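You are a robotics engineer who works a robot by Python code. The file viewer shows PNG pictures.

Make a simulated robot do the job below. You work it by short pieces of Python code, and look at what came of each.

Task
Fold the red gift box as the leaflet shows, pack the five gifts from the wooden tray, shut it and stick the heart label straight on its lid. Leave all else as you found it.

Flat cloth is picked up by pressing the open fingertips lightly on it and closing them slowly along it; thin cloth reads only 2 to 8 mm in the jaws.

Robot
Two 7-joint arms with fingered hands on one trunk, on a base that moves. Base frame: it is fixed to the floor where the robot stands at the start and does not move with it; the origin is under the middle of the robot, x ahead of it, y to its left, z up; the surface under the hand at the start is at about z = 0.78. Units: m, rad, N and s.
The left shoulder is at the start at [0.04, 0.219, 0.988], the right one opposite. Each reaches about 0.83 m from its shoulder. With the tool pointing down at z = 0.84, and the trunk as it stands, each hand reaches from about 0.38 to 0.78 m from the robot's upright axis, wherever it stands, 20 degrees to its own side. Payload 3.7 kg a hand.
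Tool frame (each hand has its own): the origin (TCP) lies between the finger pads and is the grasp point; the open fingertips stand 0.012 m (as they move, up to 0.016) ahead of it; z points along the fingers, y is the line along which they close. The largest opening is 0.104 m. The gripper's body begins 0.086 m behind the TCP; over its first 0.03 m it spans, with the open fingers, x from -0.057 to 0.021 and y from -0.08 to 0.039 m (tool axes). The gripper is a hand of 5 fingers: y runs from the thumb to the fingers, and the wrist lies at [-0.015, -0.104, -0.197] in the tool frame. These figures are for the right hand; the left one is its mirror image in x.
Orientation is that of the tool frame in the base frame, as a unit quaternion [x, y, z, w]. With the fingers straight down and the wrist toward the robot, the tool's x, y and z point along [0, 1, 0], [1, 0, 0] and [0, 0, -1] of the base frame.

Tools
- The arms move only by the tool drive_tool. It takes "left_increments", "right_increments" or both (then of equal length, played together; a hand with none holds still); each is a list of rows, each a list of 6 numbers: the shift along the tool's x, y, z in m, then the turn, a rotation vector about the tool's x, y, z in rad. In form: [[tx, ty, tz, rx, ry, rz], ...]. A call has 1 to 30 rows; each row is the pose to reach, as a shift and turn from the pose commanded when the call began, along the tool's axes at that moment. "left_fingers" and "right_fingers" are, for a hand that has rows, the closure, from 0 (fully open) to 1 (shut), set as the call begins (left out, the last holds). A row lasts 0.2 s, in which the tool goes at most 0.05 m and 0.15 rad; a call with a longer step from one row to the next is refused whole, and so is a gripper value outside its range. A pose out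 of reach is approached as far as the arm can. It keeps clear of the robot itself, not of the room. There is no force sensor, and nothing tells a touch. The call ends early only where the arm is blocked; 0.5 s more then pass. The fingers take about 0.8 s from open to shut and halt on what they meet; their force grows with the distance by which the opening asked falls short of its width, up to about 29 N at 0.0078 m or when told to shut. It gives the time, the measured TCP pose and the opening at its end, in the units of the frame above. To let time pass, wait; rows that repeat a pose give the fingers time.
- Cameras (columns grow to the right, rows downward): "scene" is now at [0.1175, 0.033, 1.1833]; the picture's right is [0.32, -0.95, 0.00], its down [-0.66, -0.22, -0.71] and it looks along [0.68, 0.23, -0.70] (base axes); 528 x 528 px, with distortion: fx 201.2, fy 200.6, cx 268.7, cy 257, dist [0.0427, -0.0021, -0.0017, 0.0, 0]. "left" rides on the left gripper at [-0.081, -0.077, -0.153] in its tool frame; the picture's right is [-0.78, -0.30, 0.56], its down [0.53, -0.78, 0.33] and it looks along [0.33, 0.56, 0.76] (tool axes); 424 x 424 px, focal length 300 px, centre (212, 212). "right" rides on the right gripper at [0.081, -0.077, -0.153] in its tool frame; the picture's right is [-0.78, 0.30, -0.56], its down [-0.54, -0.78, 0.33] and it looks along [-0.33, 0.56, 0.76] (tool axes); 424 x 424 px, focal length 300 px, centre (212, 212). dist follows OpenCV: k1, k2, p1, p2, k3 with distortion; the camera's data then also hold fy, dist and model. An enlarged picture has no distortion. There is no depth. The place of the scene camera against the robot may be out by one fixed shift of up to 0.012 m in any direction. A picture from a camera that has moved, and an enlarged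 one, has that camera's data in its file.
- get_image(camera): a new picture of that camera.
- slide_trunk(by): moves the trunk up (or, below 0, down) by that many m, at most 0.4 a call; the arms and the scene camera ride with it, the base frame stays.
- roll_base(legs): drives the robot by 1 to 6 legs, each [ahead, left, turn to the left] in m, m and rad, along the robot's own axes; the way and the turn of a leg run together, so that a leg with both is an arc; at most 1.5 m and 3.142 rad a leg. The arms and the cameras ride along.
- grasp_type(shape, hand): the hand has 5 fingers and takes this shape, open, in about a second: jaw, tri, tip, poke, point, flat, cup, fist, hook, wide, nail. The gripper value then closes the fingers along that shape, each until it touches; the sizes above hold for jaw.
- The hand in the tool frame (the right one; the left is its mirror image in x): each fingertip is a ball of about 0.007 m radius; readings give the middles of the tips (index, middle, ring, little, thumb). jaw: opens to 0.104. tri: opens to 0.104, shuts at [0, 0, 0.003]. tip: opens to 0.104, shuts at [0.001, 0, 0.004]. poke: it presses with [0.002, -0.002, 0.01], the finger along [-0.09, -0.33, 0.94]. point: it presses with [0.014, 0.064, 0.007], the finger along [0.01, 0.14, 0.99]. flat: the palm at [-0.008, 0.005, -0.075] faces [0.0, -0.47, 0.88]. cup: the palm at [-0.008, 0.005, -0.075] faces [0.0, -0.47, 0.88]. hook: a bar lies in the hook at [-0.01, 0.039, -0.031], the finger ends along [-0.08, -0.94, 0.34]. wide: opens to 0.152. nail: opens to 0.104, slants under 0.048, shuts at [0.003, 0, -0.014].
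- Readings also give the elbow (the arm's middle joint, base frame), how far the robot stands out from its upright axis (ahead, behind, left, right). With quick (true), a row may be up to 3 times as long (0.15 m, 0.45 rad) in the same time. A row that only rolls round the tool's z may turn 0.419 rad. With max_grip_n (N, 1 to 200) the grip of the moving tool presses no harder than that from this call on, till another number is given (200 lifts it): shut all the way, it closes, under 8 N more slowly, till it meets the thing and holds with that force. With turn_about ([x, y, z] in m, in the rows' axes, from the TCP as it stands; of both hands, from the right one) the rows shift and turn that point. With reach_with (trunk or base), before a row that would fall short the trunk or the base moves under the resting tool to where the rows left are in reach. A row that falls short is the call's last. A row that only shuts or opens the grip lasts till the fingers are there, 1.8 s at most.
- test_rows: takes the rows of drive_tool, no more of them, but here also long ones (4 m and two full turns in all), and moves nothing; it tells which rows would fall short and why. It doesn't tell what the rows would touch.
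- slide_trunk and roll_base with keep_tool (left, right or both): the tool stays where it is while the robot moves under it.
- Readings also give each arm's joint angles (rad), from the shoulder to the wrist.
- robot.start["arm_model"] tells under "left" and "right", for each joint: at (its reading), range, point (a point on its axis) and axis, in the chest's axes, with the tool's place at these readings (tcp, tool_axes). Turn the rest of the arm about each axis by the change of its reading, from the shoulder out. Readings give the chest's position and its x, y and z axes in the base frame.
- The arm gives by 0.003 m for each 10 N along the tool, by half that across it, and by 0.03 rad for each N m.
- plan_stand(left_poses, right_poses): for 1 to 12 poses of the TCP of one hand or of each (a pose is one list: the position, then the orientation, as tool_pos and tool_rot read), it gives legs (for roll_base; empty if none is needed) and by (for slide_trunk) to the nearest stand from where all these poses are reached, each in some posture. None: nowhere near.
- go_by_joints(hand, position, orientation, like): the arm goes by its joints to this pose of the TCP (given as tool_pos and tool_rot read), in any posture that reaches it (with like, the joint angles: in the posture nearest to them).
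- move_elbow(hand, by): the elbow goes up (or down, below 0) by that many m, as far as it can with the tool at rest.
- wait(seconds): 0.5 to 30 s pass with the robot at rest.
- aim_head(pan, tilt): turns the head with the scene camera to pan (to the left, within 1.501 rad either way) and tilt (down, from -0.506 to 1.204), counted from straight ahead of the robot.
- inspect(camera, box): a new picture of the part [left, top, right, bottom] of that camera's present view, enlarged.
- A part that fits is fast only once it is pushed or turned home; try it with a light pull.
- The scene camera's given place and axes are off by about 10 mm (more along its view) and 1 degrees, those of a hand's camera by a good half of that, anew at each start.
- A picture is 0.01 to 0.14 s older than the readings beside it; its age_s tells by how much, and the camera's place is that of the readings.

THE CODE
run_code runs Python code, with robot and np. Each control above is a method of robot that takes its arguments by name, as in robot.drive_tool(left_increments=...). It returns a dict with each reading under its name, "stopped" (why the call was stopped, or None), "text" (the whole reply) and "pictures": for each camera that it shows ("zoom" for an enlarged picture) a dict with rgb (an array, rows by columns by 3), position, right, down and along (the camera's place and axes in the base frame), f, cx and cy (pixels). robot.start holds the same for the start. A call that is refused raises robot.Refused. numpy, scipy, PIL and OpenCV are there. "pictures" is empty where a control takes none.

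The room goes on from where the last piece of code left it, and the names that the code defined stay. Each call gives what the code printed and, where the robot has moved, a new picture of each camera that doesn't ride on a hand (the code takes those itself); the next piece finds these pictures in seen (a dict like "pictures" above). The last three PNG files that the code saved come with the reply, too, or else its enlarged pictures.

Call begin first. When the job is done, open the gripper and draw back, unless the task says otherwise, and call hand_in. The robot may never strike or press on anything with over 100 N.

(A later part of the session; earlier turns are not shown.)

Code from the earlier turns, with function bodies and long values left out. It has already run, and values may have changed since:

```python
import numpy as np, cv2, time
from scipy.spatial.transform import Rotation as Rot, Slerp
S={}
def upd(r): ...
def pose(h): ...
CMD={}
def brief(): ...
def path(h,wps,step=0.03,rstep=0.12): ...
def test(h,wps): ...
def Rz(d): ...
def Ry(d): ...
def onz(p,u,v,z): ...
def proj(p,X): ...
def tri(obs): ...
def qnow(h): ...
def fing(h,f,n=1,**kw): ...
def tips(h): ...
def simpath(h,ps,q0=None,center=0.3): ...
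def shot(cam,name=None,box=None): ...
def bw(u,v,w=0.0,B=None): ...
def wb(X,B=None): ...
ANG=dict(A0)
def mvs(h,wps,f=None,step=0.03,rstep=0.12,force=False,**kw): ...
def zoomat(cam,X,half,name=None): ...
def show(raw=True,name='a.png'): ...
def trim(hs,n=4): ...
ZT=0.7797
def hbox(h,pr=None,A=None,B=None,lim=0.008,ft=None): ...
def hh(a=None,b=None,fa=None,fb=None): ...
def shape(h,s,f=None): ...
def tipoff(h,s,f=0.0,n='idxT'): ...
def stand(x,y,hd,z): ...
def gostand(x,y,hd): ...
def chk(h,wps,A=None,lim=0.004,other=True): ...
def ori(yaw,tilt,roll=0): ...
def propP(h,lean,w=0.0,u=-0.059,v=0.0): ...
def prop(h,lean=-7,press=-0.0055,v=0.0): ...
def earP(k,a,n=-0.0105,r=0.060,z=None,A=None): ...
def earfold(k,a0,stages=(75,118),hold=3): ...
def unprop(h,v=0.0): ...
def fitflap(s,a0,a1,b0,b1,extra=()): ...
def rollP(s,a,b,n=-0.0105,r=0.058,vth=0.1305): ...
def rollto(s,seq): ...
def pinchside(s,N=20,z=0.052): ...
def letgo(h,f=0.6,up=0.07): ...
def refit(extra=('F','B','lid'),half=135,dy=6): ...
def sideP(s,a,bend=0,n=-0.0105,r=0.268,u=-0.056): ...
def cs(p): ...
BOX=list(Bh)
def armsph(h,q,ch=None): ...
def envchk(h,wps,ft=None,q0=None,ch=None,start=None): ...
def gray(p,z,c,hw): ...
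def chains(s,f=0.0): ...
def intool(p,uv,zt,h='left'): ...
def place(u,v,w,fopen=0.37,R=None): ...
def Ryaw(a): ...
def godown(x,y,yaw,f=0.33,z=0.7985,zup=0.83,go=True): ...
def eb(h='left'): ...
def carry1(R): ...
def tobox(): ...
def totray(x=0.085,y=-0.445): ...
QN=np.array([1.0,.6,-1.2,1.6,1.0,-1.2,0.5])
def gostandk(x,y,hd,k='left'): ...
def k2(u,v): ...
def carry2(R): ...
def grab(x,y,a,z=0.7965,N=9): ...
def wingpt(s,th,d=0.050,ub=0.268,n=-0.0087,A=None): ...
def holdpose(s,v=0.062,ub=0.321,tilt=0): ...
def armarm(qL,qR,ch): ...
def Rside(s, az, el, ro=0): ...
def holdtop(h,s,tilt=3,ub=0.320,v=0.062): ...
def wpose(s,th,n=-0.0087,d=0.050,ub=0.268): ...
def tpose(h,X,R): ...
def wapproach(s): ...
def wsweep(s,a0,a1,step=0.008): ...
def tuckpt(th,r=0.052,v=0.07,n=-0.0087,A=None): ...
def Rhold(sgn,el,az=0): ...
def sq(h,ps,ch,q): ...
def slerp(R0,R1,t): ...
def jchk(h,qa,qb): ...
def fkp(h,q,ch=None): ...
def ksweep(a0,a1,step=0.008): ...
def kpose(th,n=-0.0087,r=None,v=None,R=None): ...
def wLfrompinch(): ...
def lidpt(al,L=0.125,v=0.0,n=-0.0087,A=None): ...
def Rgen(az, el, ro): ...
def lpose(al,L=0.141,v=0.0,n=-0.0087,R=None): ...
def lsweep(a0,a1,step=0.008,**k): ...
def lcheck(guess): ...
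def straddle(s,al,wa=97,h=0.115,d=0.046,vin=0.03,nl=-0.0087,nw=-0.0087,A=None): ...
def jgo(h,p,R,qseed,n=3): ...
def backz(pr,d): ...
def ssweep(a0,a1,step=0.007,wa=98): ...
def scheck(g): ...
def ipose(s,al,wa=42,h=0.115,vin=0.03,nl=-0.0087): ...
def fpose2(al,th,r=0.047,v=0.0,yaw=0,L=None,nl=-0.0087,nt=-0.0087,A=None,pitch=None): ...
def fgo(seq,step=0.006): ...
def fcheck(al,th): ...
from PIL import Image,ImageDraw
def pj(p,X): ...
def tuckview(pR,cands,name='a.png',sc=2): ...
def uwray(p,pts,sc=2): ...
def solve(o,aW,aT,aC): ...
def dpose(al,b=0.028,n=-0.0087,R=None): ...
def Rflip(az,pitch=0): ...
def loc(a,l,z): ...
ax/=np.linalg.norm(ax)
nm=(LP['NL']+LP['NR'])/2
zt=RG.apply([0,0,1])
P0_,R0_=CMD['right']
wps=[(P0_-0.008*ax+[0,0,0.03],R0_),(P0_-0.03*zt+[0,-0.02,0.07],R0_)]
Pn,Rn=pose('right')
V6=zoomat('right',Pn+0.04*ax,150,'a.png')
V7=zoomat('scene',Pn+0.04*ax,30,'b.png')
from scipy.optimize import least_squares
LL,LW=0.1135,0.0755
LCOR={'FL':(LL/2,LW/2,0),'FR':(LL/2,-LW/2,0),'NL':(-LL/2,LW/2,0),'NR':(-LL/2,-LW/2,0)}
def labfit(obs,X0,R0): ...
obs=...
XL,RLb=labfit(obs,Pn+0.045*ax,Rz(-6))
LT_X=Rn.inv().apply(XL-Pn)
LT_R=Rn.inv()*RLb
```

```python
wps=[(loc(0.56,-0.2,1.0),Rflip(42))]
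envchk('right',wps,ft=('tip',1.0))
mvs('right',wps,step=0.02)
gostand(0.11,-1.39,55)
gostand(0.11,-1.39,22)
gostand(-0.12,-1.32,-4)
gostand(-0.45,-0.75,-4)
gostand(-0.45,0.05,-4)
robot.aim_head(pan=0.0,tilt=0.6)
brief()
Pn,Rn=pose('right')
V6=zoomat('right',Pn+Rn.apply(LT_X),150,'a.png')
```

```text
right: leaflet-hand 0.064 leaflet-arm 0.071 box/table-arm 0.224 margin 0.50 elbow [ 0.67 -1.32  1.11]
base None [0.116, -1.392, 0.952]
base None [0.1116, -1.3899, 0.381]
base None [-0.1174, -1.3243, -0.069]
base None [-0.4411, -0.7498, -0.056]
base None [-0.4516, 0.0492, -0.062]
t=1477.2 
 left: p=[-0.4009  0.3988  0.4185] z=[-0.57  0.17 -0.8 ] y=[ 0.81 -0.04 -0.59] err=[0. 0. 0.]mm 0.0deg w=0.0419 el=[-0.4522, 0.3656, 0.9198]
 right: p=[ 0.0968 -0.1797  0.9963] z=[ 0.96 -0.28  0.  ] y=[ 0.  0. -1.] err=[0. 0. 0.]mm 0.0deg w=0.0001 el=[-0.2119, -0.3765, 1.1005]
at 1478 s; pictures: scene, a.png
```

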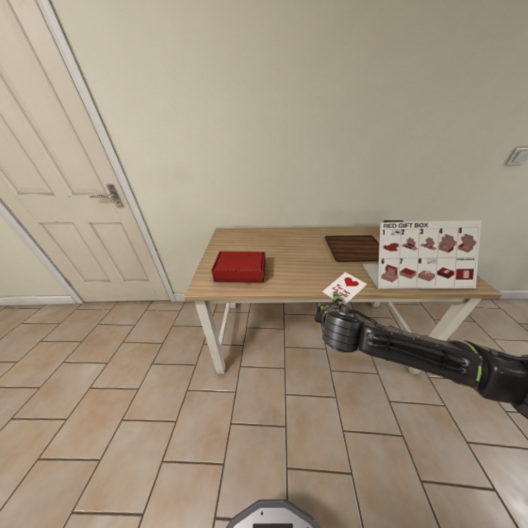

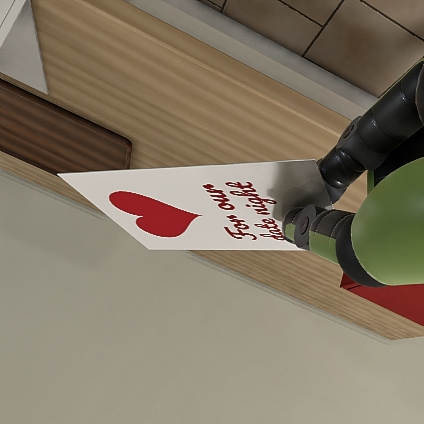

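```python
LV=-0.020
def labpose(beta,h=0.0,du=0.0,dv=0.0,dyaw=0.0):
    Rl=Rz(BOX[2]+dyaw)*Ry(beta)
    far=bw(LL/2+du,LV+dv,0.078+h)
    X=far-Rl.apply([LL/2,0,0])
    R=Rl*LT_R.inv()
    return (X-R.apply(LT_X),R)
for b in (6,8,10,12,15,18):
    pr=labpose(b)
    print(b,wb(pr[0]).round(4),pr[1].apply([0,0,1]).round(2),hbox('right',pr,ft=('tip',1.0),lim=0.012),hbox('right',pr,ft=('tip',0.93),lim=0.012))
pr=labpose(12)
offP=tipoff('left','point',0.0)
for st in [(0.0,0.05,10),(-0.02,0.0,20),(0.0,-0.05,25),(0.0,0.12,5),(0.03,0.0,20),(-0.03,0.1,10)]:
  for zc in (1.15,1.22):
    ch=stand(*st,zc)
    r=sq('right',[labpose(12,0.06),pr],ch,qnow('right'))
    o=[]
    for yaw,tilt in ((-60,-10),(-80,-10),(-45,-20)):
        R=ori(yaw,tilt); pl=(bw(0.045,LV,0.087)-R.apply(offP),R)
        l=sq('left',[(pl[0]+[0,0,0.06],R),pl],ch,QN)
        o.append(None if l is None else (round(l[0],2),hh(pl,pr,('point',0.0),('tip',1.0))))
    print(st,zc,None if r is None else (round(r[0],2),r[1][-1][0].round(2)),o)
```

```text
6 [-0.0452 -0.0148  0.0844] [ 0.84  0.51 -0.19] {'F': (-7, 'mid1'), 'lid': (-7, 'idx1'), 'tuck': (-5, 'mid1')} {'F': (-7, 'mid1'), 'lid': (-5, 'idx2'), 'tuck': (-6, 'idx1')}
8 [-0.0449 -0.0148  0.088 ] [ 0.84  0.51 -0.21] {'F': (-7, 'mid1'), 'lid': (-7, 'idx1'), 'tuck': (-5, 'mid1')} {'F': (-7, 'mid1'), 'lid': (-7, 'idx1'), 'tuck': (-6, 'idx1')}
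10 [-0.0445 -0.0148  0.0915] [ 0.83  0.51 -0.24] {'F': (-7, 'mid1'), 'lid': (-3, 'idx1'), 'tuck': (-4, 'mid1')} {'F': (-7, 'mid1'), 'lid': (-5, 'idx1'), 'tuck': (-4, 'mid1')}
12 [-0.0439 -0.0148  0.095 ] [ 0.82  0.51 -0.27] {'F': (-4, 'mid1'), 'lid': (-1, 'mid1'), 'tuck': (-2, 'mid1')} {'F': (-4, 'mid1'), 'lid': (-1, 'idxT'), 'tuck': (-2, 'mid1')}
15 [-0.0429 -0.0148  0.1003] [ 0.8   0.51 -0.31] {'F': (-4, 'mid1'), 'lid': (2, 'mid1'), 'tuck': (0, 'mid1')} {'F': (-4, 'mid1'), 'lid': (2, 'mid1'), 'tuck': (0, 'mid1')}
18 [-0.0416 -0.0148  0.1055] [ 0.79  0.51 -0.35] {'F': (2, 'mid1'), 'lid': (5, 'mid1'), 'tuck': (6, 'mid1')} {'F': (2, 'mid1'), 'lid': (5, 'mid1'), 'tuck': (6, 'mid1')}
(0.0, 0.05, 10) 1.15 (0.36, array([ 1.19,  0.51, -1.61,  2.09,  0.58, -1.22, -1.7 ])) [(0.86, 0.052), (0.62, 0.066), (0.84, 0.039)]
(0.0, 0.05, 10) 1.22 (0.44, array([ 0.97,  0.5 , -1.58,  1.97,  0.4 , -1.13, -1.77])) [(0.81, 0.052), (0.56, 0.066), (0.94, 0.039)]
(-0.02, 0.0, 20) 1.15 (0.4, array([ 1.2 ,  0.55, -1.59,  2.05,  0.57, -1.26, -1.61])) [(0.58, 0.052), None, (0.76, 0.039)]
(-0.02, 0.0, 20) 1.22 (0.48, array([ 0.97,  0.53, -1.54,  1.93,  0.38, -1.17, -1.67])) [(0.5, 0.052), None, (0.69, 0.039)]
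(0.0, -0.05, 25) 1.15 (0.43, array([ 1.24,  0.47, -1.64,  2.02,  0.55, -1.33, -1.46])) [(0.55, 0.052), None, (0.72, 0.039)]
(0.0, -0.05, 25) 1.22 (0.5, array([ 0.98,  0.46, -1.56,  1.9 ,  0.35, -1.26, -1.56])) [(0.45, 0.052), None, (0.65, 0.039)]
(0.0, 0.12, 5) 1.15 (0.28, array([ 1.17,  0.66, -1.59,  2.16,  0.61, -1.12, -1.84])) [(0.87, 0.052), (0.69, 0.066), (0.75, 0.039)]
(0.0, 0.12, 5) 1.22 (0.37, array([ 0.98,  0.64, -1.59,  2.04,  0.44, -1.02, -1.87])) [(0.83, 0.052), (0.62, 0.066), (0.85, 0.039)]
(0.03, 0.0, 20) 1.15 (0.27, array([ 1.23,  0.5 , -1.68,  2.17,  0.51, -1.36, -1.44])) [(0.76, 0.052), (0.51, 0.066), (0.91, 0.039)]
(0.03, 0.0, 20) 1.22 (0.36, array([ 0.94,  0.5 , -1.59,  2.04,  0.29, -1.3 , -1.57])) [(0.7, 0.052), (0.31, 0.066), (0.86, 0.039)]
(-0.03, 0.1, 10) 1.15 (0.35, array([ 1.18,  0.69, -1.56,  2.1 ,  0.64, -1.1 , -1.84])) [(0.69, 0.052), (0.41, 0.066), (0.85, 0.039)]
(-0.03, 0.1, 10) 1.22 (0.43, array([ 0.99,  0.66, -1.56,  1.98,  0.47, -1.  , -1.86])) [(0.64, 0.052), None, (0.8, 0.039)]
at 1478 s; pictures: none, as the robot has not moved
```

```python
jgo('left',loc(0.42,0.30,1.03),Ryaw(-65),QN,n=3)
shape('left','point',0.0)
print(S['stands out'])
gostand(-0.2,0.05,10)
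gostand(-0.005,0.05,10)
robot.aim_head(pan=0.0,tilt=0.7)
brief()
refit(extra=('B','lid'))
show(raw=False)
```

```text
None []
None []
None []
left [ 1.03  1.34 -0.91  1.92  1.85 -1.18 -0.58]
[0.576, 0.303, 0.596, 0.479]
base None [-0.1993, 0.0534, 0.176]
base None [-0.0046, 0.0498, 0.183]
t=1491.0 
 left: p=[0.3549 0.4168 1.0289] z=[-0.01  0.   -1.  ] y=[ 0.63 -0.78 -0.01] err=[0. 0. 0.]mm 0.0deg w=0.0959 el=[0.0199, 0.5861, 1.1838]
 right: p=[ 0.5829 -0.0437  0.9966] z=[ 1.   -0.04  0.  ] y=[ 0.  0. -1.] err=[0. 0. 0.]mm 0.0deg w=0.0001 el=[0.3257, -0.3118, 1.1009]
fit {'x': 503.1, 'y': 140.7, 'yaw': -6.3, 'B': 92.4, 'lid': 88.1} inl 0.94
at 1492 s; pictures: scene, a.png
```

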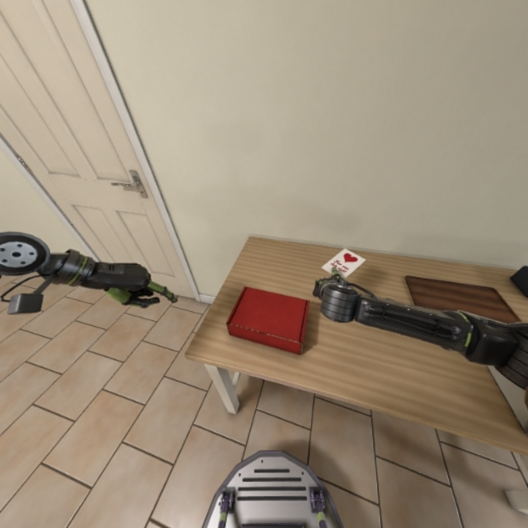

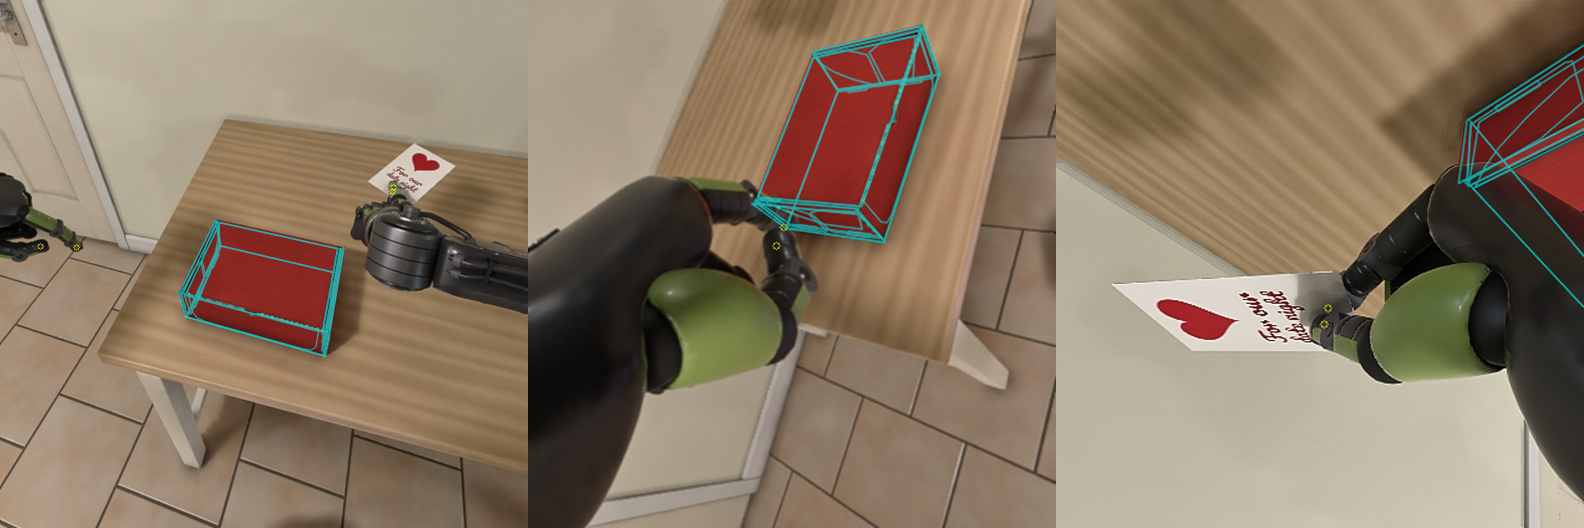

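```python
ANG.update(B=90,lid=90.8)
wR=[labpose(12,0.07),labpose(20,0.02)]
chk('right',wR,lim=0.012); print(test('right',wR).split('\n')[0])
mvs('right',wR,step=0.02,rstep=0.08); trim('right',2)
RP=ori(-60,-10)
wL=[tpose('left',bw(0.03,0.13,0.20),RP),tpose('left',bw(0.05,0.05,0.15),RP)]
chk('left',wL,lim=0.012)
mvs('left',wL,step=0.025); trim('left',2)
brief()
Xc=bw(0,LV,0.10)
W1=zoomat('scene',bw(0,0,0.09),52,'a.png'); W2=shot('left','b.png'); W3=shot('right','c.png')
```

```text
right near {'lid': (5, 'idxT')} hh 0.208 ik (True, 0.4)
every row is in reach
left near {} hh 0.082 ik (True, 0.65)
t=1501.1 
 left: p=[0.5457 0.249  0.923 ] z=[ 0.07 -0.16 -0.99] y=[ 0.4  -0.9   0.17] err=[ 0.5 -0.   0.3]mm 0.1deg w=0.0959 el=[0.2182, 0.4579, 1.0842]
 right: p=[0.4603 0.1304 0.9102] z=[ 0.78  0.51 -0.37] y=[-0.45  0.05 -0.89] err=[ 0.2 -1.1 -0.3]mm 0.0deg w=0.0001 el=[0.3377, -0.2545, 1.0666]
at 1501 s; pictures: scene, a.png, b.png, c.png
```

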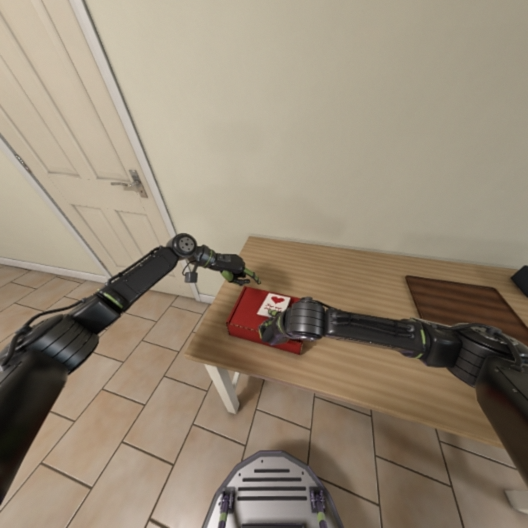

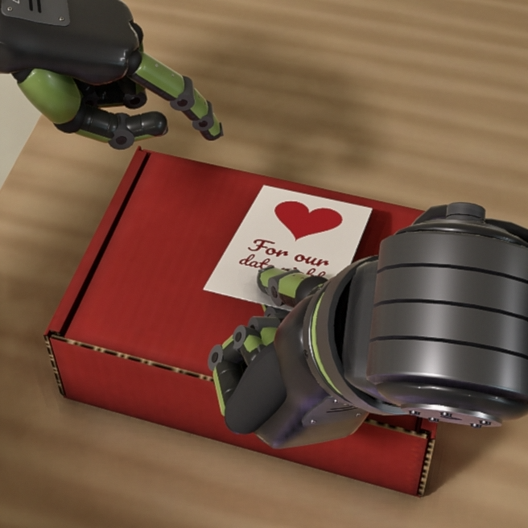

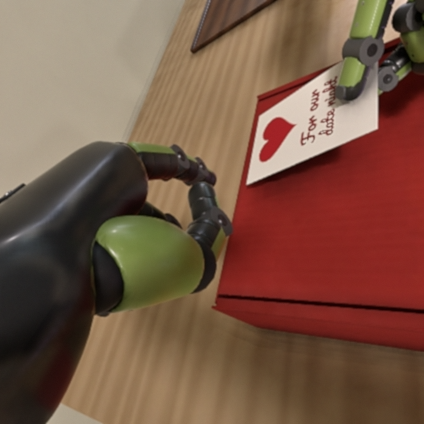

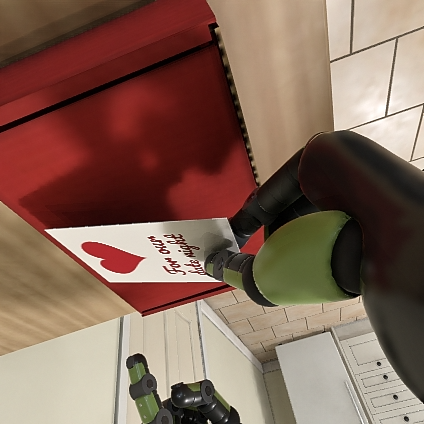

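```python
T_={'FL':[(W1,264,185),(W2,246,185),(W3,109,282)],'FR':[(W1,373,207),(W2,258,117),(W3,45,230)],'NL':[(W1,203,290),(W2,378,129)],
'boxBL':[(W1,138,149),(W2,213,308),(W3,140,315)],'boxFR':[(W1,437,431),(W3,216,23)]}
for k,o in T_.items():
    X,e=tri(o); print(k,wb(X).round(4),e)
print('boxBR',wb(onz(W2,257,96,ZT+0.079)).round(4),'boxBL',wb(onz(W2,213,308,ZT+0.079)).round(4),'boxFL',wb(onz(W1,44,334,ZT+0.079)).round(4),'boxFR',wb(onz(W1,437,431,ZT+0.079)).round(4),'boxBL',wb(onz(W1,138,149,ZT+0.079)).round(4))
Pn,Rn=pose('right')
obs=[(W1,'FL',(264,185)),(W1,'FR',(373,207)),(W1,'NL',(203,290)),(W2,'FL',(246,185)),(W2,'FR',(258,117)),(W2,'NL',(378,129)),(W3,'FL',(109,282)),(W3,'FR',(45,230)),(W3,'NR',(227,218))]
XL,RLb=labfit(obs,Pn+Rn.apply(LT_X),Rn*LT_R)
print(wb(XL).round(4),(Rz(-BOX[2])*RLb).as_euler('ZYX',degrees=True).round(2))
print('expected',wb(Pn+Rn.apply(LT_X)).round(4),(Rz(-BOX[2])*Rn*LT_R).as_euler('ZYX',degrees=True).round(2))
```

```text
FL [0.0591 0.0187 0.097 ] [0.4, 0.4, 0.2]
FR [ 0.0568 -0.0574  0.1016] [0.6, 0.2, 0.9]
NL [-0.052   0.0242  0.1303] [0.6, 0.6]
boxBL [0.0846 0.1227 0.0755] [1.2, 0.6, 1.4]
boxFR [-0.0768 -0.1227  0.0873] [0.5, 0.5]
boxBR [ 0.0829 -0.1228  0.079 ] boxBL [0.0811 0.123  0.079 ] boxFL [-0.077   0.1229  0.079 ] boxFR [-0.0721 -0.1225  0.079 ] boxBL [0.0807 0.1219 0.079 ]
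res mm [ 0.1  0.4 -0.   0.8  0.3  0.9 -0.3  0.1  0.3  0.3 -0.9  0.   0.4  0.4 -0.7  0.6  0.5  0.3  0.5  0.3] size 0.1155 0.0763
[ 0.0025 -0.0168  0.1155] [-2.54 16.3  -3.35]
expected [ 0.0026 -0.0202  0.119 ] [ 0.06 19.96  0.18]
at 1501 s; pictures: none, as the robot has not moved
```

```python
LL,LW=0.115,0.076
LCOR={'FL':(LL/2,LW/2,0),'FR':(LL/2,-LW/2,0),'NL':(-LL/2,LW/2,0),'NR':(-LL/2,-LW/2,0)}
LT_X=Rn.inv().apply(XL-Pn); LT_R=Rn.inv()*RLb
B_=list(BOX); refit(extra=()); print(B_,BOX)
for b in (14,15,16,18):
    pr=labpose(b,du=0.001)
    print(b,wb(pr[0]).round(4),hbox('right',pr,ft=('tip',1.0),lim=0.012),hbox('right',pr,ft=('tip',0.9),lim=0.012))
pr=labpose(17,0.009,du=0.001)
mvs('right',[pr],step=0.008,rstep=0.04)
P_,R__=pose('right'); print((P_-pr[0]).round(4))
W1=zoomat('scene',bw(0,0,0.09),44,'a.png'); W2=shot('left','b.png'); W3=shot('right','c.png')
```

```text
fit {'x': 504.8, 'y': 141.3, 'yaw': -6.3} inl 0.84
[np.float64(0.5031327038801144), np.float64(0.14074019785599337), np.float64(-6.295674557126503)] [np.float64(0.5047781507165439), np.float64(0.1412510988943813), np.float64(-6.347557450715172)]
14 [-0.0419 -0.0202  0.1051] {'F': (1, 'mid1'), 'lid': (3, 'mid1'), 'tuck': (4, 'mid1')} {'F': (1, 'mid1'), 'lid': (3, 'mid1'), 'tuck': (4, 'mid1')}
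15 [-0.0414 -0.0202  0.1069] {'F': (3, 'mid1'), 'lid': (5, 'mid1'), 'tuck': (7, 'mid1')} {'F': (3, 'mid1'), 'lid': (5, 'mid1'), 'tuck': (7, 'mid1')}
16 [-0.0408 -0.0202  0.1086] {'F': (5, 'mid1'), 'lid': (7, 'mid1'), 'tuck': (9, 'mid1')} {'F': (5, 'mid1'), 'lid': (7, 'mid1'), 'tuck': (9, 'mid1')}
18 [-0.0397 -0.0202  0.112 ] {'F': (10, 'mid1'), 'lid': (11, 'mid1')} {'F': (10, 'mid1'), 'lid': (11, 'mid1')}
[-0.0008 -0.0019 -0.0009]
at 1503 s; pictures: scene, a.png, b.png, c.png
```

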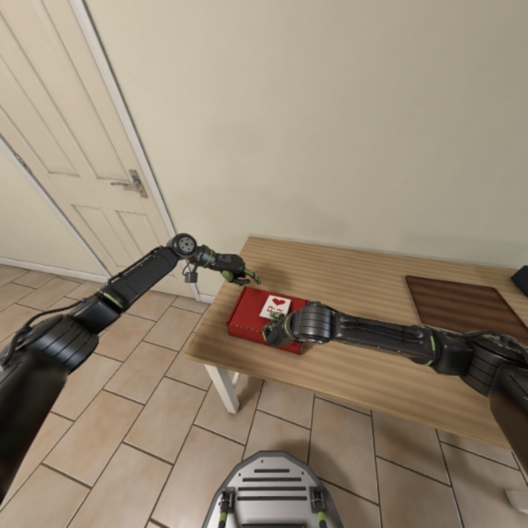

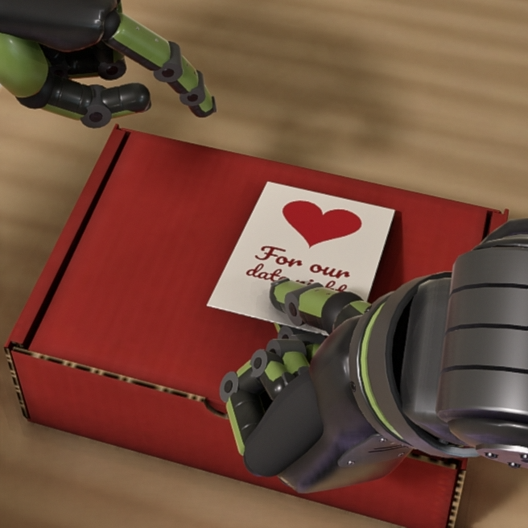

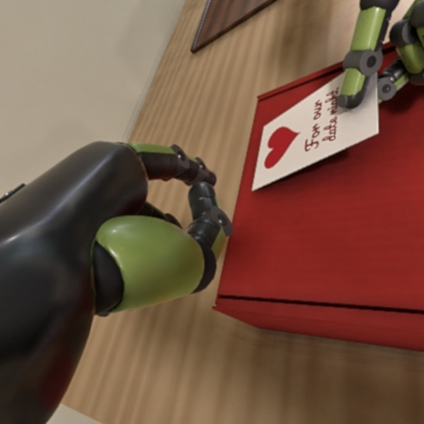

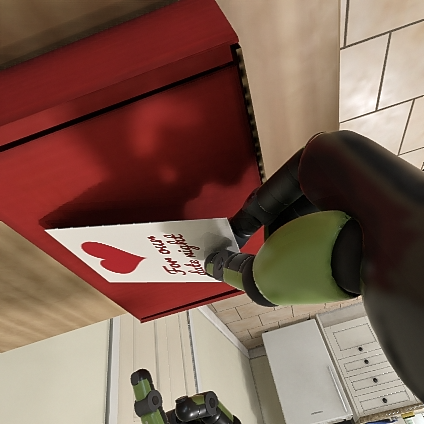

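```python
Pn,Rn=pose('right')
obs=[(W1,'FL',(268,181.5)),(W1,'FR',(395,209)),(W1,'NL',(206.5,306)),(W2,'FL',(252,190.5)),(W2,'FR',(263.5,127)),(W2,'NL',(378.5,133.5)),(W3,'FL',(109,282)),(W3,'FR',(45,230)),(W3,'NR',(227,218))]
XL,RLb=labfit(obs,Pn+Rn.apply(LT_X),Rn*LT_R)
print(wb(XL).round(4),(Rz(-BOX[2])*RLb).as_euler('ZYX',degrees=True).round(2))
for k in LCOR: print(k,wb(XL+RLb.apply(LCOR[k])).round(4))
for nm_,p_,uv in (('BL',W1,(116,125)),('BR',W1,(509,210)),('FL',W1,(4,346)),('FR',W1,(468,466)),('BL',W2,(213,308)),('BR',W2,(257,96))):
    print(nm_,wb(onz(p_,*uv,ZT+0.079)).round(4))
```

```text
res mm [-0.4  1.  -0.5  1.7 -0.3  1.1  0.2 -0.1  0.8  0.4 -0.4 -0.1 -0.9  1.2 -1.6  1.  -0.3  0.7 -0.1 -0. ] size 0.1145 0.0759
[ 0.0028 -0.0213  0.1026] [-0.18 16.91 -0.06]
FL [0.0579 0.0165 0.0858]
FR [ 0.0577 -0.0595  0.0859]
NL [-0.0521  0.0168  0.1192]
NR [-0.0523 -0.0592  0.1193]
BL [0.0812 0.1216 0.079 ]
BR [ 0.0822 -0.1226  0.079 ]
FL [-0.0786  0.1223  0.079 ]
FR [-0.0763 -0.1235  0.079 ]
BL [0.0796 0.1221 0.079 ]
BR [ 0.0815 -0.1237  0.079 ]
at 1503 s; pictures: none, as the robot has not moved
```

```python
Pc,Rc_=CMD['right']
piv=XL+RLb.apply([LL/2,0,0])
dR=Rz(0.4)
Pc2=piv+dR.apply(Pc-piv)+Rz(BOX[2]).apply([0.001,0.0005,0]); Rc2=dR*Rc_
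mvs('right',[(Pc2,Rc2),(Pc2+[0,0,-0.0085],Rc2)],step=0.003)
upd(robot.wait(seconds=0.5))
brief()
W1=zoomat('scene',bw(0,0,0.09),44,'a.png'); W2=zoomat('left',bw(0.02,LV,0.085),75,'b.png'); W3=shot('right','c.png')
```

```text
t=1504.2 
 left: p=[0.5457 0.2488 0.9231] z=[ 0.07 -0.16 -0.98] y=[ 0.39 -0.9   0.17] err=[ 0.5 -0.3  0.4]mm 0.1deg w=0.0959 el=[0.2182, 0.4579, 1.0842]
 right: p=[0.4624 0.1252 0.8896] z=[ 0.75  0.56 -0.34] y=[-0.46  0.07 -0.89] err=[-1.1 -0.1 -0.9]mm 0.4deg w=0.0001 el=[0.3246, -0.2716, 1.0588]
at 1504 s; pictures: scene, a.png, b.png, c.png
```

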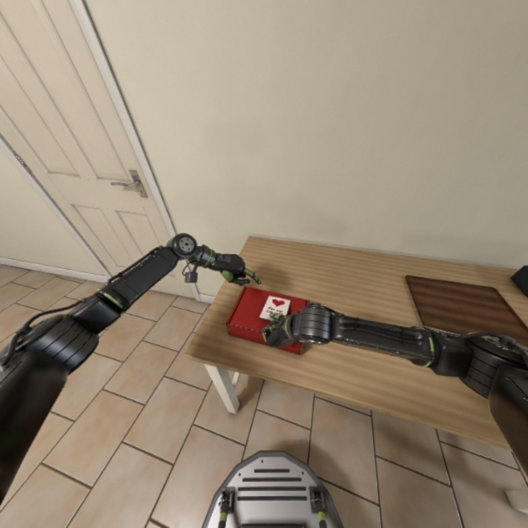

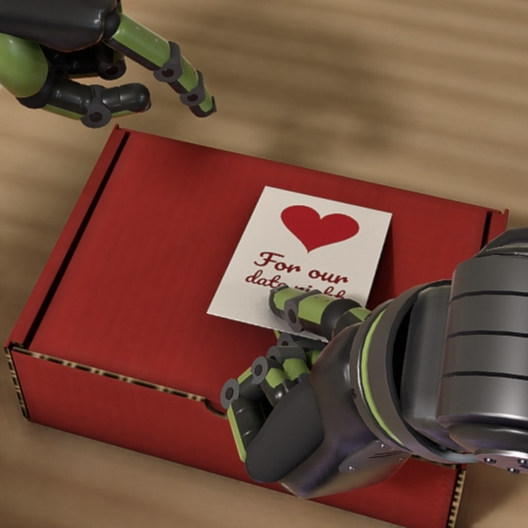

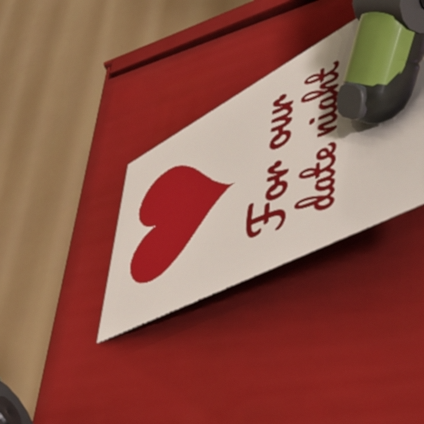

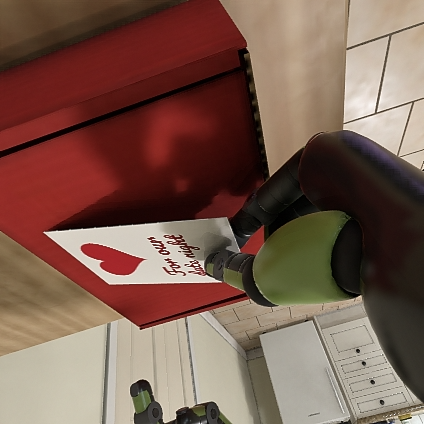

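```python
print(np.array(S['left_fingertips'])[0],tipoff('left','point',0.0))
def lp(u,v,w): return tpose('left',bw(u,v,w),RP)
wL=[lp(0.047,-0.01,0.125),lp(0.0465,-0.021,0.102)]
chk('left',wL,lim=0.012); print(hh(lp(0.0465,-0.021,0.085),CMD['right']))
mvs('left',wL,step=0.015); trim('left',3)
print(wb(np.array(tips('left'))[0]).round(4))
Pl,Rl_=CMD['left']
tipw=wb(np.array(tips('left'))[0])[2]
for dz in (tipw-0.091,tipw-0.0875):
    mvs('left',[(Pl-[0,0,dz],Rl_)],step=0.004)
    print('tip',wb(np.array(tips('left'))[0]).round(4),'err',((pose('left')[0]-CMD['left'][0])*1000).round(1))
W1=zoomat('scene',bw(0,0,0.09),44,'a.png'); W3=shot('right','c.png')
```

```text
[-0.0136  0.0632  0.0012] [-0.0143  0.064   0.002 ]
left near {} hh 0.042 ik (True, 0.8)
0.05
[ 0.045  -0.0207  0.1035]
tip [ 0.0449 -0.0212  0.0912] err [-0.9 -1.1 -0.2]
tip [ 0.0462 -0.021   0.0878] err [ 0.4 -1.1 -0.2]
at 1509 s; pictures: scene, a.png, c.png
```

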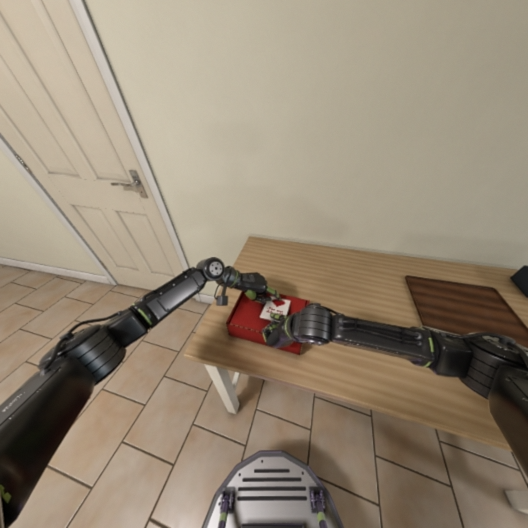

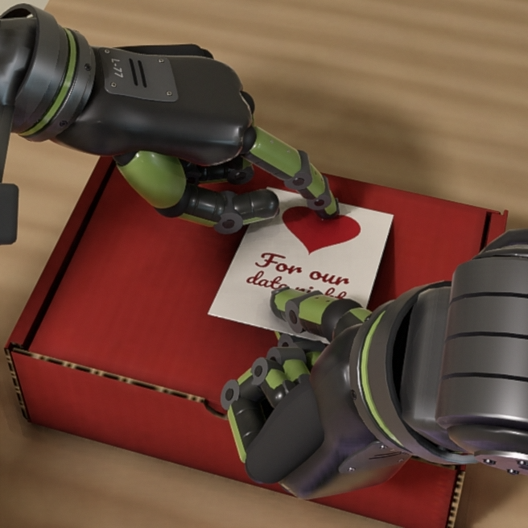

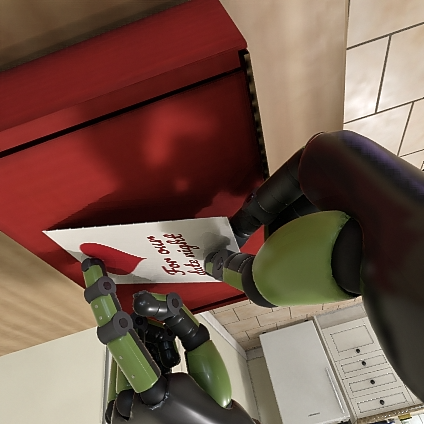

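```python
def ldown(dz):
    P,R_=CMD['left']; mvs('left',[(P-[0,0,dz],R_)],step=0.003)
    print('tip',wb(np.array(tips('left'))[0]).round(4),'err',((pose('left')[0]-CMD['left'][0])*1000).round(1))
ldown(0.0015)
fing('right',0.87,n=3)
ldown(0.0015)
print([wb(t).round(4) for t in np.array(tips('right'))[[0,4]]])
W1=zoomat('scene',bw(0,0,0.09),44,'a.png'); W3=shot('right','c.png')
```

```text
tip [ 0.0447 -0.0205  0.0915] err [-0.2 -0.7  2.2]
tip [ 0.0453 -0.0214  0.0883] err [ 0.1 -1.8  2.3]
[array([-0.0442, -0.0205,  0.0952]), array([-0.0315, -0.021 ,  0.1233])]
at 1512 s; pictures: scene, a.png, c.png
```

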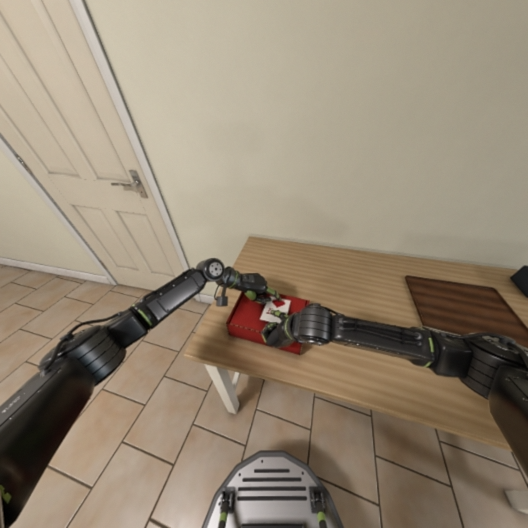

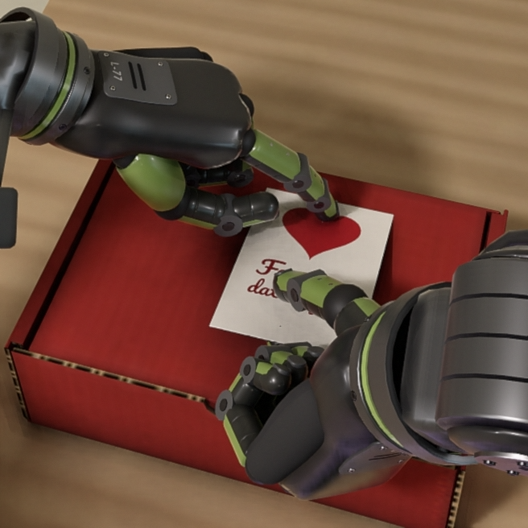

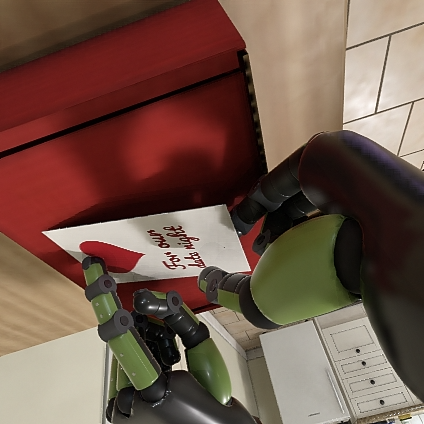

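```python
obs=[(W1,'FL',(266.5,188)),(W1,'FR',(393,213)),(W1,'NL',(210,326)),(W3,'FR',(42,231)),(W3,'NR',(224,205)),(W3,'NL',(251,271))]
XL,RLb=labfit(obs,XL,RLb)
eu=(Rz(-BOX[2])*RLb).as_euler('ZYX',degrees=True)
print(wb(XL).round(4),eu.round(2))
if abs(eu[0]-0.25)<1.5:
    P,R_=CMD['right']; eu_=Rz(BOX[2]).apply([1,0,0])
    wR=[(P-0.012*eu_+[0,0,0.001],R_),(P-0.045*eu_+[0,0,0.003],R_)]
    chk('right',wR,lim=0.006)
    mvs('right',wR,step=0.004)
    ldown(0.001)
    W1=zoomat('scene',bw(0,0,0.09),44,'a.png'); W3=shot('right','c.png')
```

```text
res mm [-0.1  0.  -0.4  1.2  0.1  0.2 -0.8  0.7  0.1 -0.  -0.3  0.2  0.1 -0.1] size 0.1154 0.0758
[ 0.004  -0.0218  0.0924] [ 1.42 13.02  0.66]
right near {'F': (-7, 'idx2'), 'lid': (-7, 'idx2'), 'tuck': (-7, 'idxT')} hh 0.059 ik (True, 0.41)
tip [ 0.0454 -0.0212  0.084 ] err [ 0.1 -1.5 -0.5]
at 1516 s; pictures: scene, a.png, c.png
```

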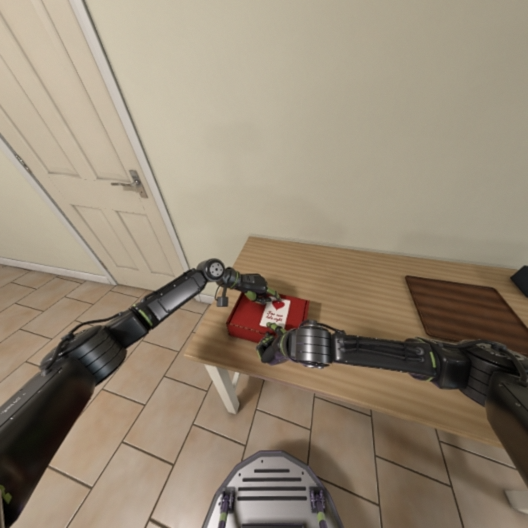

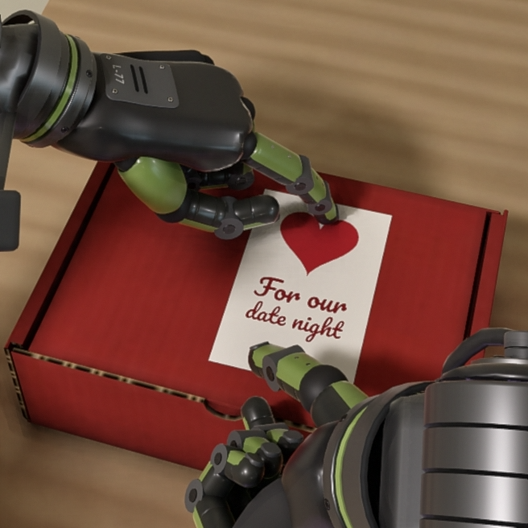

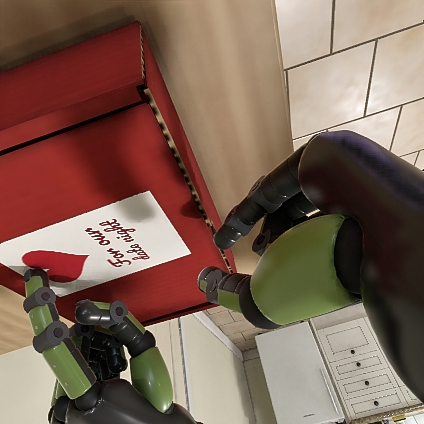

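```python
P,R_=CMD['right']
mvs('right',[(P-0.02*eu_+[0,0,0.02],R_),(P+[0.0,-0.22,0.10],Rflip(15))],step=0.02)
Pl,Rl_=CMD['left']
mvs('left',[(Pl+[0,0,0.02],Rl_),(Pl+[0.04,0.07,0.08],Rl_)],step=0.012)
refit(extra=('lid',))
W1=zoomat('scene',bw(0,0,0.078),44,'a.png'); W2=shot('left','b.png')
def boxortho(p,w=0.078,res=0.0004):
    us=np.arange(0.10,-0.10,-res); vs=np.arange(0.14,-0.14,-res)
    U,V=np.meshgrid(us,vs,indexing='ij')
    c,s=np.cos(np.radians(BOX[2])),np.sin(np.radians(BOX[2]))
    X=np.c_[BOX[0]+c*U.ravel()-s*V.ravel(),BOX[1]+s*U.ravel()+c*V.ravel(),np.full(U.size,ZT+w)]
    q=np.array(proj(p,X))[:,:2].astype(np.float32)
    import cv2
    return cv2.remap(np.ascontiguousarray(p['rgb']),q[:,0].reshape(U.shape),q[:,1].reshape(U.shape),cv2.INTER_CUBIC),us,vs
def labmeas(p):
    import cv2
    im,us,vs=boxortho(p)
    m=((im[...,1].astype(int)>120)&(im[...,2].astype(int)>115)&(np.abs(im[...,0].astype(int)-im[...,2])<45)).astype(np.uint8)
    m[np.abs(us)>0.072,:]=0; m[:,np.abs(vs)>0.10]=0
    cs_,_=cv2.findContours(m,cv2.RETR_EXTERNAL,cv2.CHAIN_APPROX_NONE); c=max(cs_,key=cv2.contourArea)
    (cx,cy),(a,b),ang=cv2.minAreaRect(c)
    print('label centre u,v',round(0.10-cy*0.0004,4),round(0.14-cx*0.0004,4),'size',round(a*0.0004,4),round(b*0.0004,4),'twist ccw',round(-((ang+45)%90-45),2))
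    return im
i1=labmeas(W1); i2=labmeas(W2)
Image.fromarray(np.concatenate([i1,i2],1)).save('c.png')
```

```text
Traceback (most recent call last):
  File "code254", line 3, in <module>
    mvs('right',[(P-0.02*eu_+[0,0,0.02],R_),(P+[0.0,-0.22,0.10],Rflip(15))],step=0.02)
    ~~~^^^^^^^^^^^^^^^^^^^^^^^^^^^^^^^^^^^^^^^^^^^^^^^^^^^^^^^^^^^^^^^^^^^^^^^^^^^^^^^
  File "code27", line 52, in mvs
    if not force: guard(h,ps)
                  ~~~~~^^^^^^
  File "code27", line 48, in guard
    if not ok: raise RuntimeError(f'guard: {h} row {m}/{len(ps)} unreachable q={q.round(2)}')
               ^^^^^^^^^^^^^^^^^^^^^^^^^^^^^^^^^^^^^^^^^^^^^^^^^^^^^^^^^^^^^^^^^^^^^^^^^^^^^^
RuntimeError: guard: right row 8/14 unreachable q=[ 0.97  0.86 -1.54  2.47  0.25 -1.39 -1.64]
at 1516 s; pictures: none, as the robot has not moved
```

```python
P,R_=CMD['right']
wR=[(P-0.008*eu_+[0,0,0.025],R_),(P+[0.03,-0.05,0.07],R_),(P+[0.12,-0.22,0.11],Rflip(20))]
print(simpath('right',path('right',wR)),min(hh(CMD['left'],pr) for pr in path('right',wR)))
envchk('right',wR)
mvs('right',wR,step=0.02)
Pl,Rl_=CMD['left']
mvs('left',[(Pl+[0,0,0.02],Rl_),(Pl+[0.04,0.07,0.08],Rl_)],step=0.012)
refit(extra=('lid',))
W1=zoomat('scene',bw(0,0,0.078),44,'a.png'); W2=shot('left','b.png')
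import cv2
def boxortho(p,w=0.078,res=0.0004):
    us=np.arange(0.10,-0.10,-res); vs=np.arange(0.14,-0.14,-res)
    U,V=np.meshgrid(us,vs,indexing='ij')
    c,s=np.cos(np.radians(BOX[2])),np.sin(np.radians(BOX[2]))
    X=np.c_[BOX[0]+c*U.ravel()-s*V.ravel(),BOX[1]+s*U.ravel()+c*V.ravel(),np.full(U.size,ZT+w)]
    q=np.array(proj(p,X))[:,:2].astype(np.float32)
    return cv2.remap(np.ascontiguousarray(p['rgb']),q[:,0].reshape(U.shape).copy(),q[:,1].reshape(U.shape).copy(),cv2.INTER_CUBIC),us,vs
def labmeas(p):
    im,us,vs=boxortho(p)
    m=((im[...,1].astype(int)>120)&(im[...,2].astype(int)>115)&(np.abs(im[...,0].astype(int)-im[...,2])<45)).astype(np.uint8)
    m[np.abs(us)>0.072,:]=0; m[:,np.abs(vs)>0.10]=0
    cs_,_=cv2.findContours(m,cv2.RETR_EXTERNAL,cv2.CHAIN_APPROX_NONE); c=max(cs_,key=cv2.contourArea)
    (cx,cy),(a,b),ang=cv2.minAreaRect(c)
    print('label centre u,v',round(0.10-cy*0.0004,4),round(0.14-cx*0.0004,4),'size',round(a*0.0004,4),round(b*0.0004,4),'twist ccw',round(-((ang+45)%90-45),2))
    return im
i1=labmeas(W1); i2=labmeas(W2)
Image.fromarray(np.concatenate([i1,i2],1)).save('c.png')
```

```text
(True, 0.22, array([ 1.0821,  1.1679, -1.4456,  2.2696,  0.3374, -0.9994, -1.8735])) 0.09
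right: leaflet-hand 0.266 leaflet-arm 0.194 box/table-arm 0.190 margin 0.22 elbow [ 0.25 -0.42  1.15]
fit {'x': 504.0, 'y': 140.4, 'yaw': -6.7, 'lid': 90.1} inl 0.87
label centre u,v 0.0036 -0.0198 size 0.1163 0.0764 twist ccw 1.55
label centre u,v 0.0099 -0.0237 size 0.104 0.0777 twist ccw 0.23
at 1523 s; pictures: scene, a.png, b.png, c.png
```

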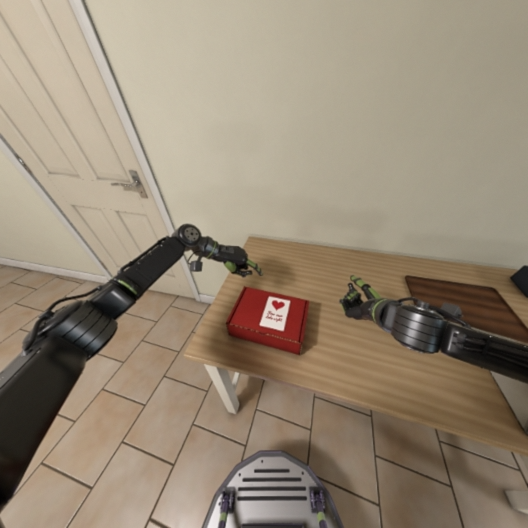

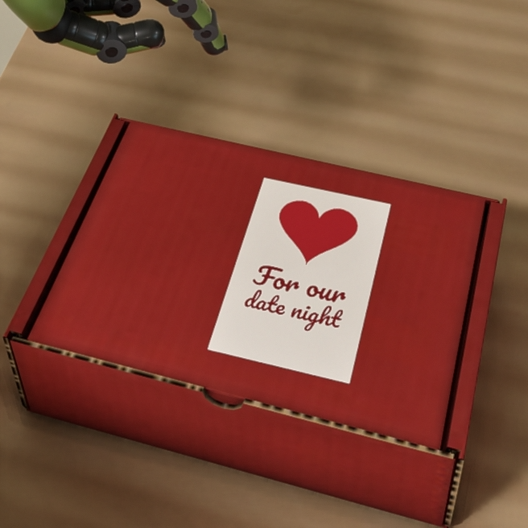

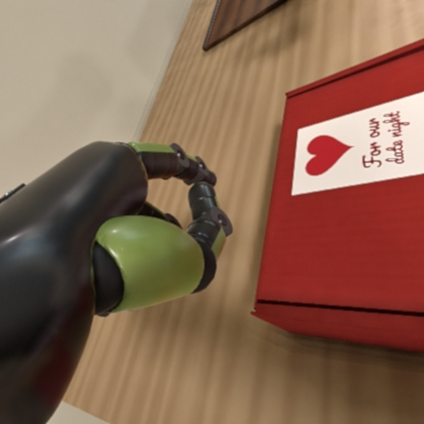

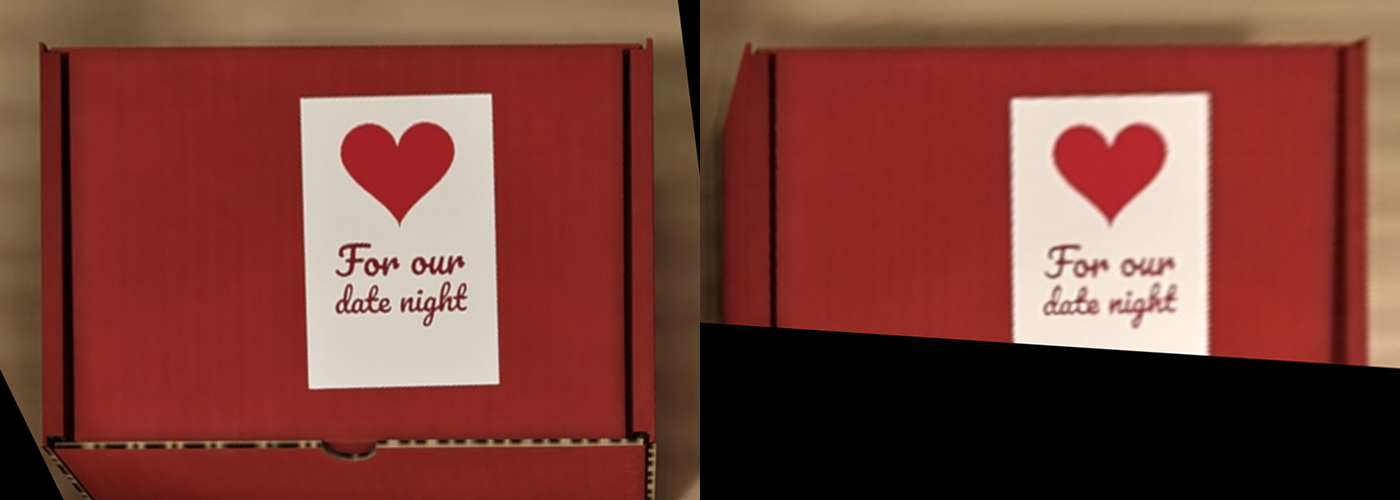

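```python
def press(u,v,depth=0.004):
    top=0.078-(0.057-u)*0.02
    mvs('left',[lp(u,v,top+0.022)],step=0.02)
    mvs('left',[lp(u,v,top+0.0075),lp(u,v,top+0.0075-depth)],step=0.004)
    upd(robot.wait(seconds=0.8))
    print((u,v),'tip',wb(np.array(tips('left'))[0]).round(4),'err',((pose('left')[0]-CMD['left'][0])*1000).round(1))
    mvs('left',[lp(u,v,top+0.022)],step=0.008)
mvs('left',[lp(0.02,0.0,0.125)],step=0.025)
for u,v,dp in ((0.003,-0.021,0.006),(0.043,-0.021,0.005),(-0.038,-0.021,0.006)):
    press(u,v,dp)
mvs('left',[lp(0.03,0.06,0.15)],step=0.025)
W1=zoomat('scene',bw(0,0,0.078),44,'a.png'); i1=labmeas(W1)
```

```text
(0.003, -0.021) tip [ 0.0024 -0.021   0.0827] err [ 0.4 -1.2  1.7]
(0.043, -0.021) tip [ 0.0449 -0.0194  0.0851] err [ 2.1 -0.2  2.5]
(-0.038, -0.021) tip [-0.0378 -0.0211  0.0823] err [ 1.3 -1.   2.2]
label centre u,v 0.0034 -0.0199 size 0.1167 0.0765 twist ccw 1.49
at 1540 s; pictures: scene, a.png
```

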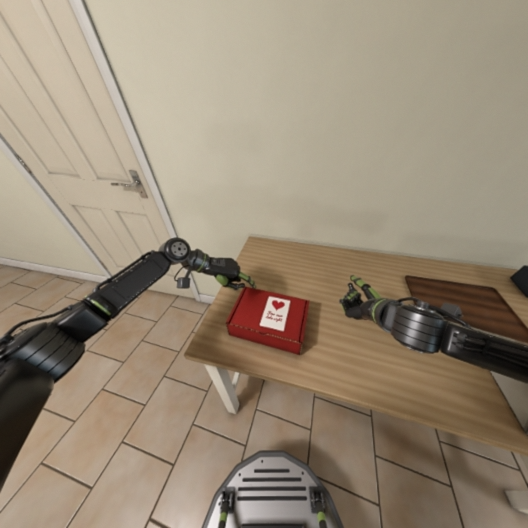

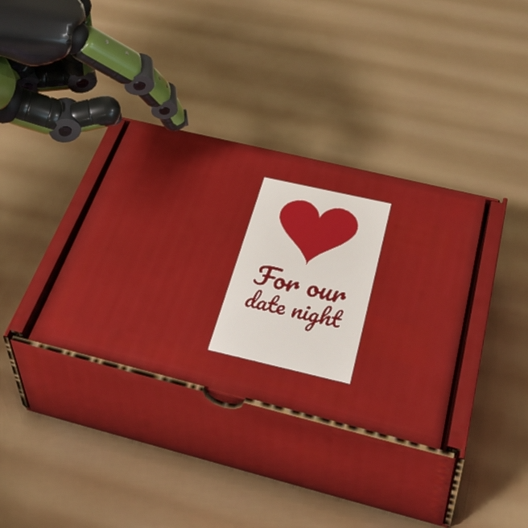

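```python
mvs('left',[lp(0.04,0.01,0.12)],step=0.025)
for u,v,dp in ((0.046,0.005,0.006),(0.046,-0.046,0.006),(0.003,-0.021,0.008),(-0.040,-0.048,0.007),(-0.040,0.004,0.007),(0.003,0.005,0.007),(0.003,-0.047,0.007)):
    press(u,v,dp)
mvs('left',[lp(0.0,0.0,0.13),lp(0.0,0.10,0.19)],step=0.025)
upd(robot.wait(seconds=5))
refit(extra=('lid',))
W1=zoomat('scene',bw(0,0,0.06),50,'a.png'); i1=labmeas(W1)
W2=shot('left','b.png')
```

```text
(0.046, 0.005) tip [0.0461 0.0049 0.0847] err [ 0.6 -0.6  3.3]
(0.046, -0.046) tip [ 0.0458 -0.0448  0.0846] err [-0.  -0.4  2.1]
(0.003, -0.021) tip [ 0.0019 -0.0209  0.0831] err [-0.6 -1.3  3.8]
(-0.04, -0.048) tip [-0.0399 -0.0485  0.0812] err [ 0.3 -1.3  1.7]
(-0.04, 0.004) tip [-0.0407  0.0055  0.0816] err [-0.2 -0.4  2.8]
(0.003, 0.005) tip [0.0041 0.004  0.084 ] err [ 0.4 -2.1  3. ]
(0.003, -0.047) tip [ 0.0008 -0.0466  0.0824] err [-1.2 -1.1  2.4]
fit {'x': 504.0, 'y': 140.8, 'yaw': -6.3, 'lid': 90.3} inl 0.95
label centre u,v 0.0032 -0.0203 size 0.1167 0.0765 twist ccw 1.12
at 1580 s; pictures: scene, a.png, b.png
```

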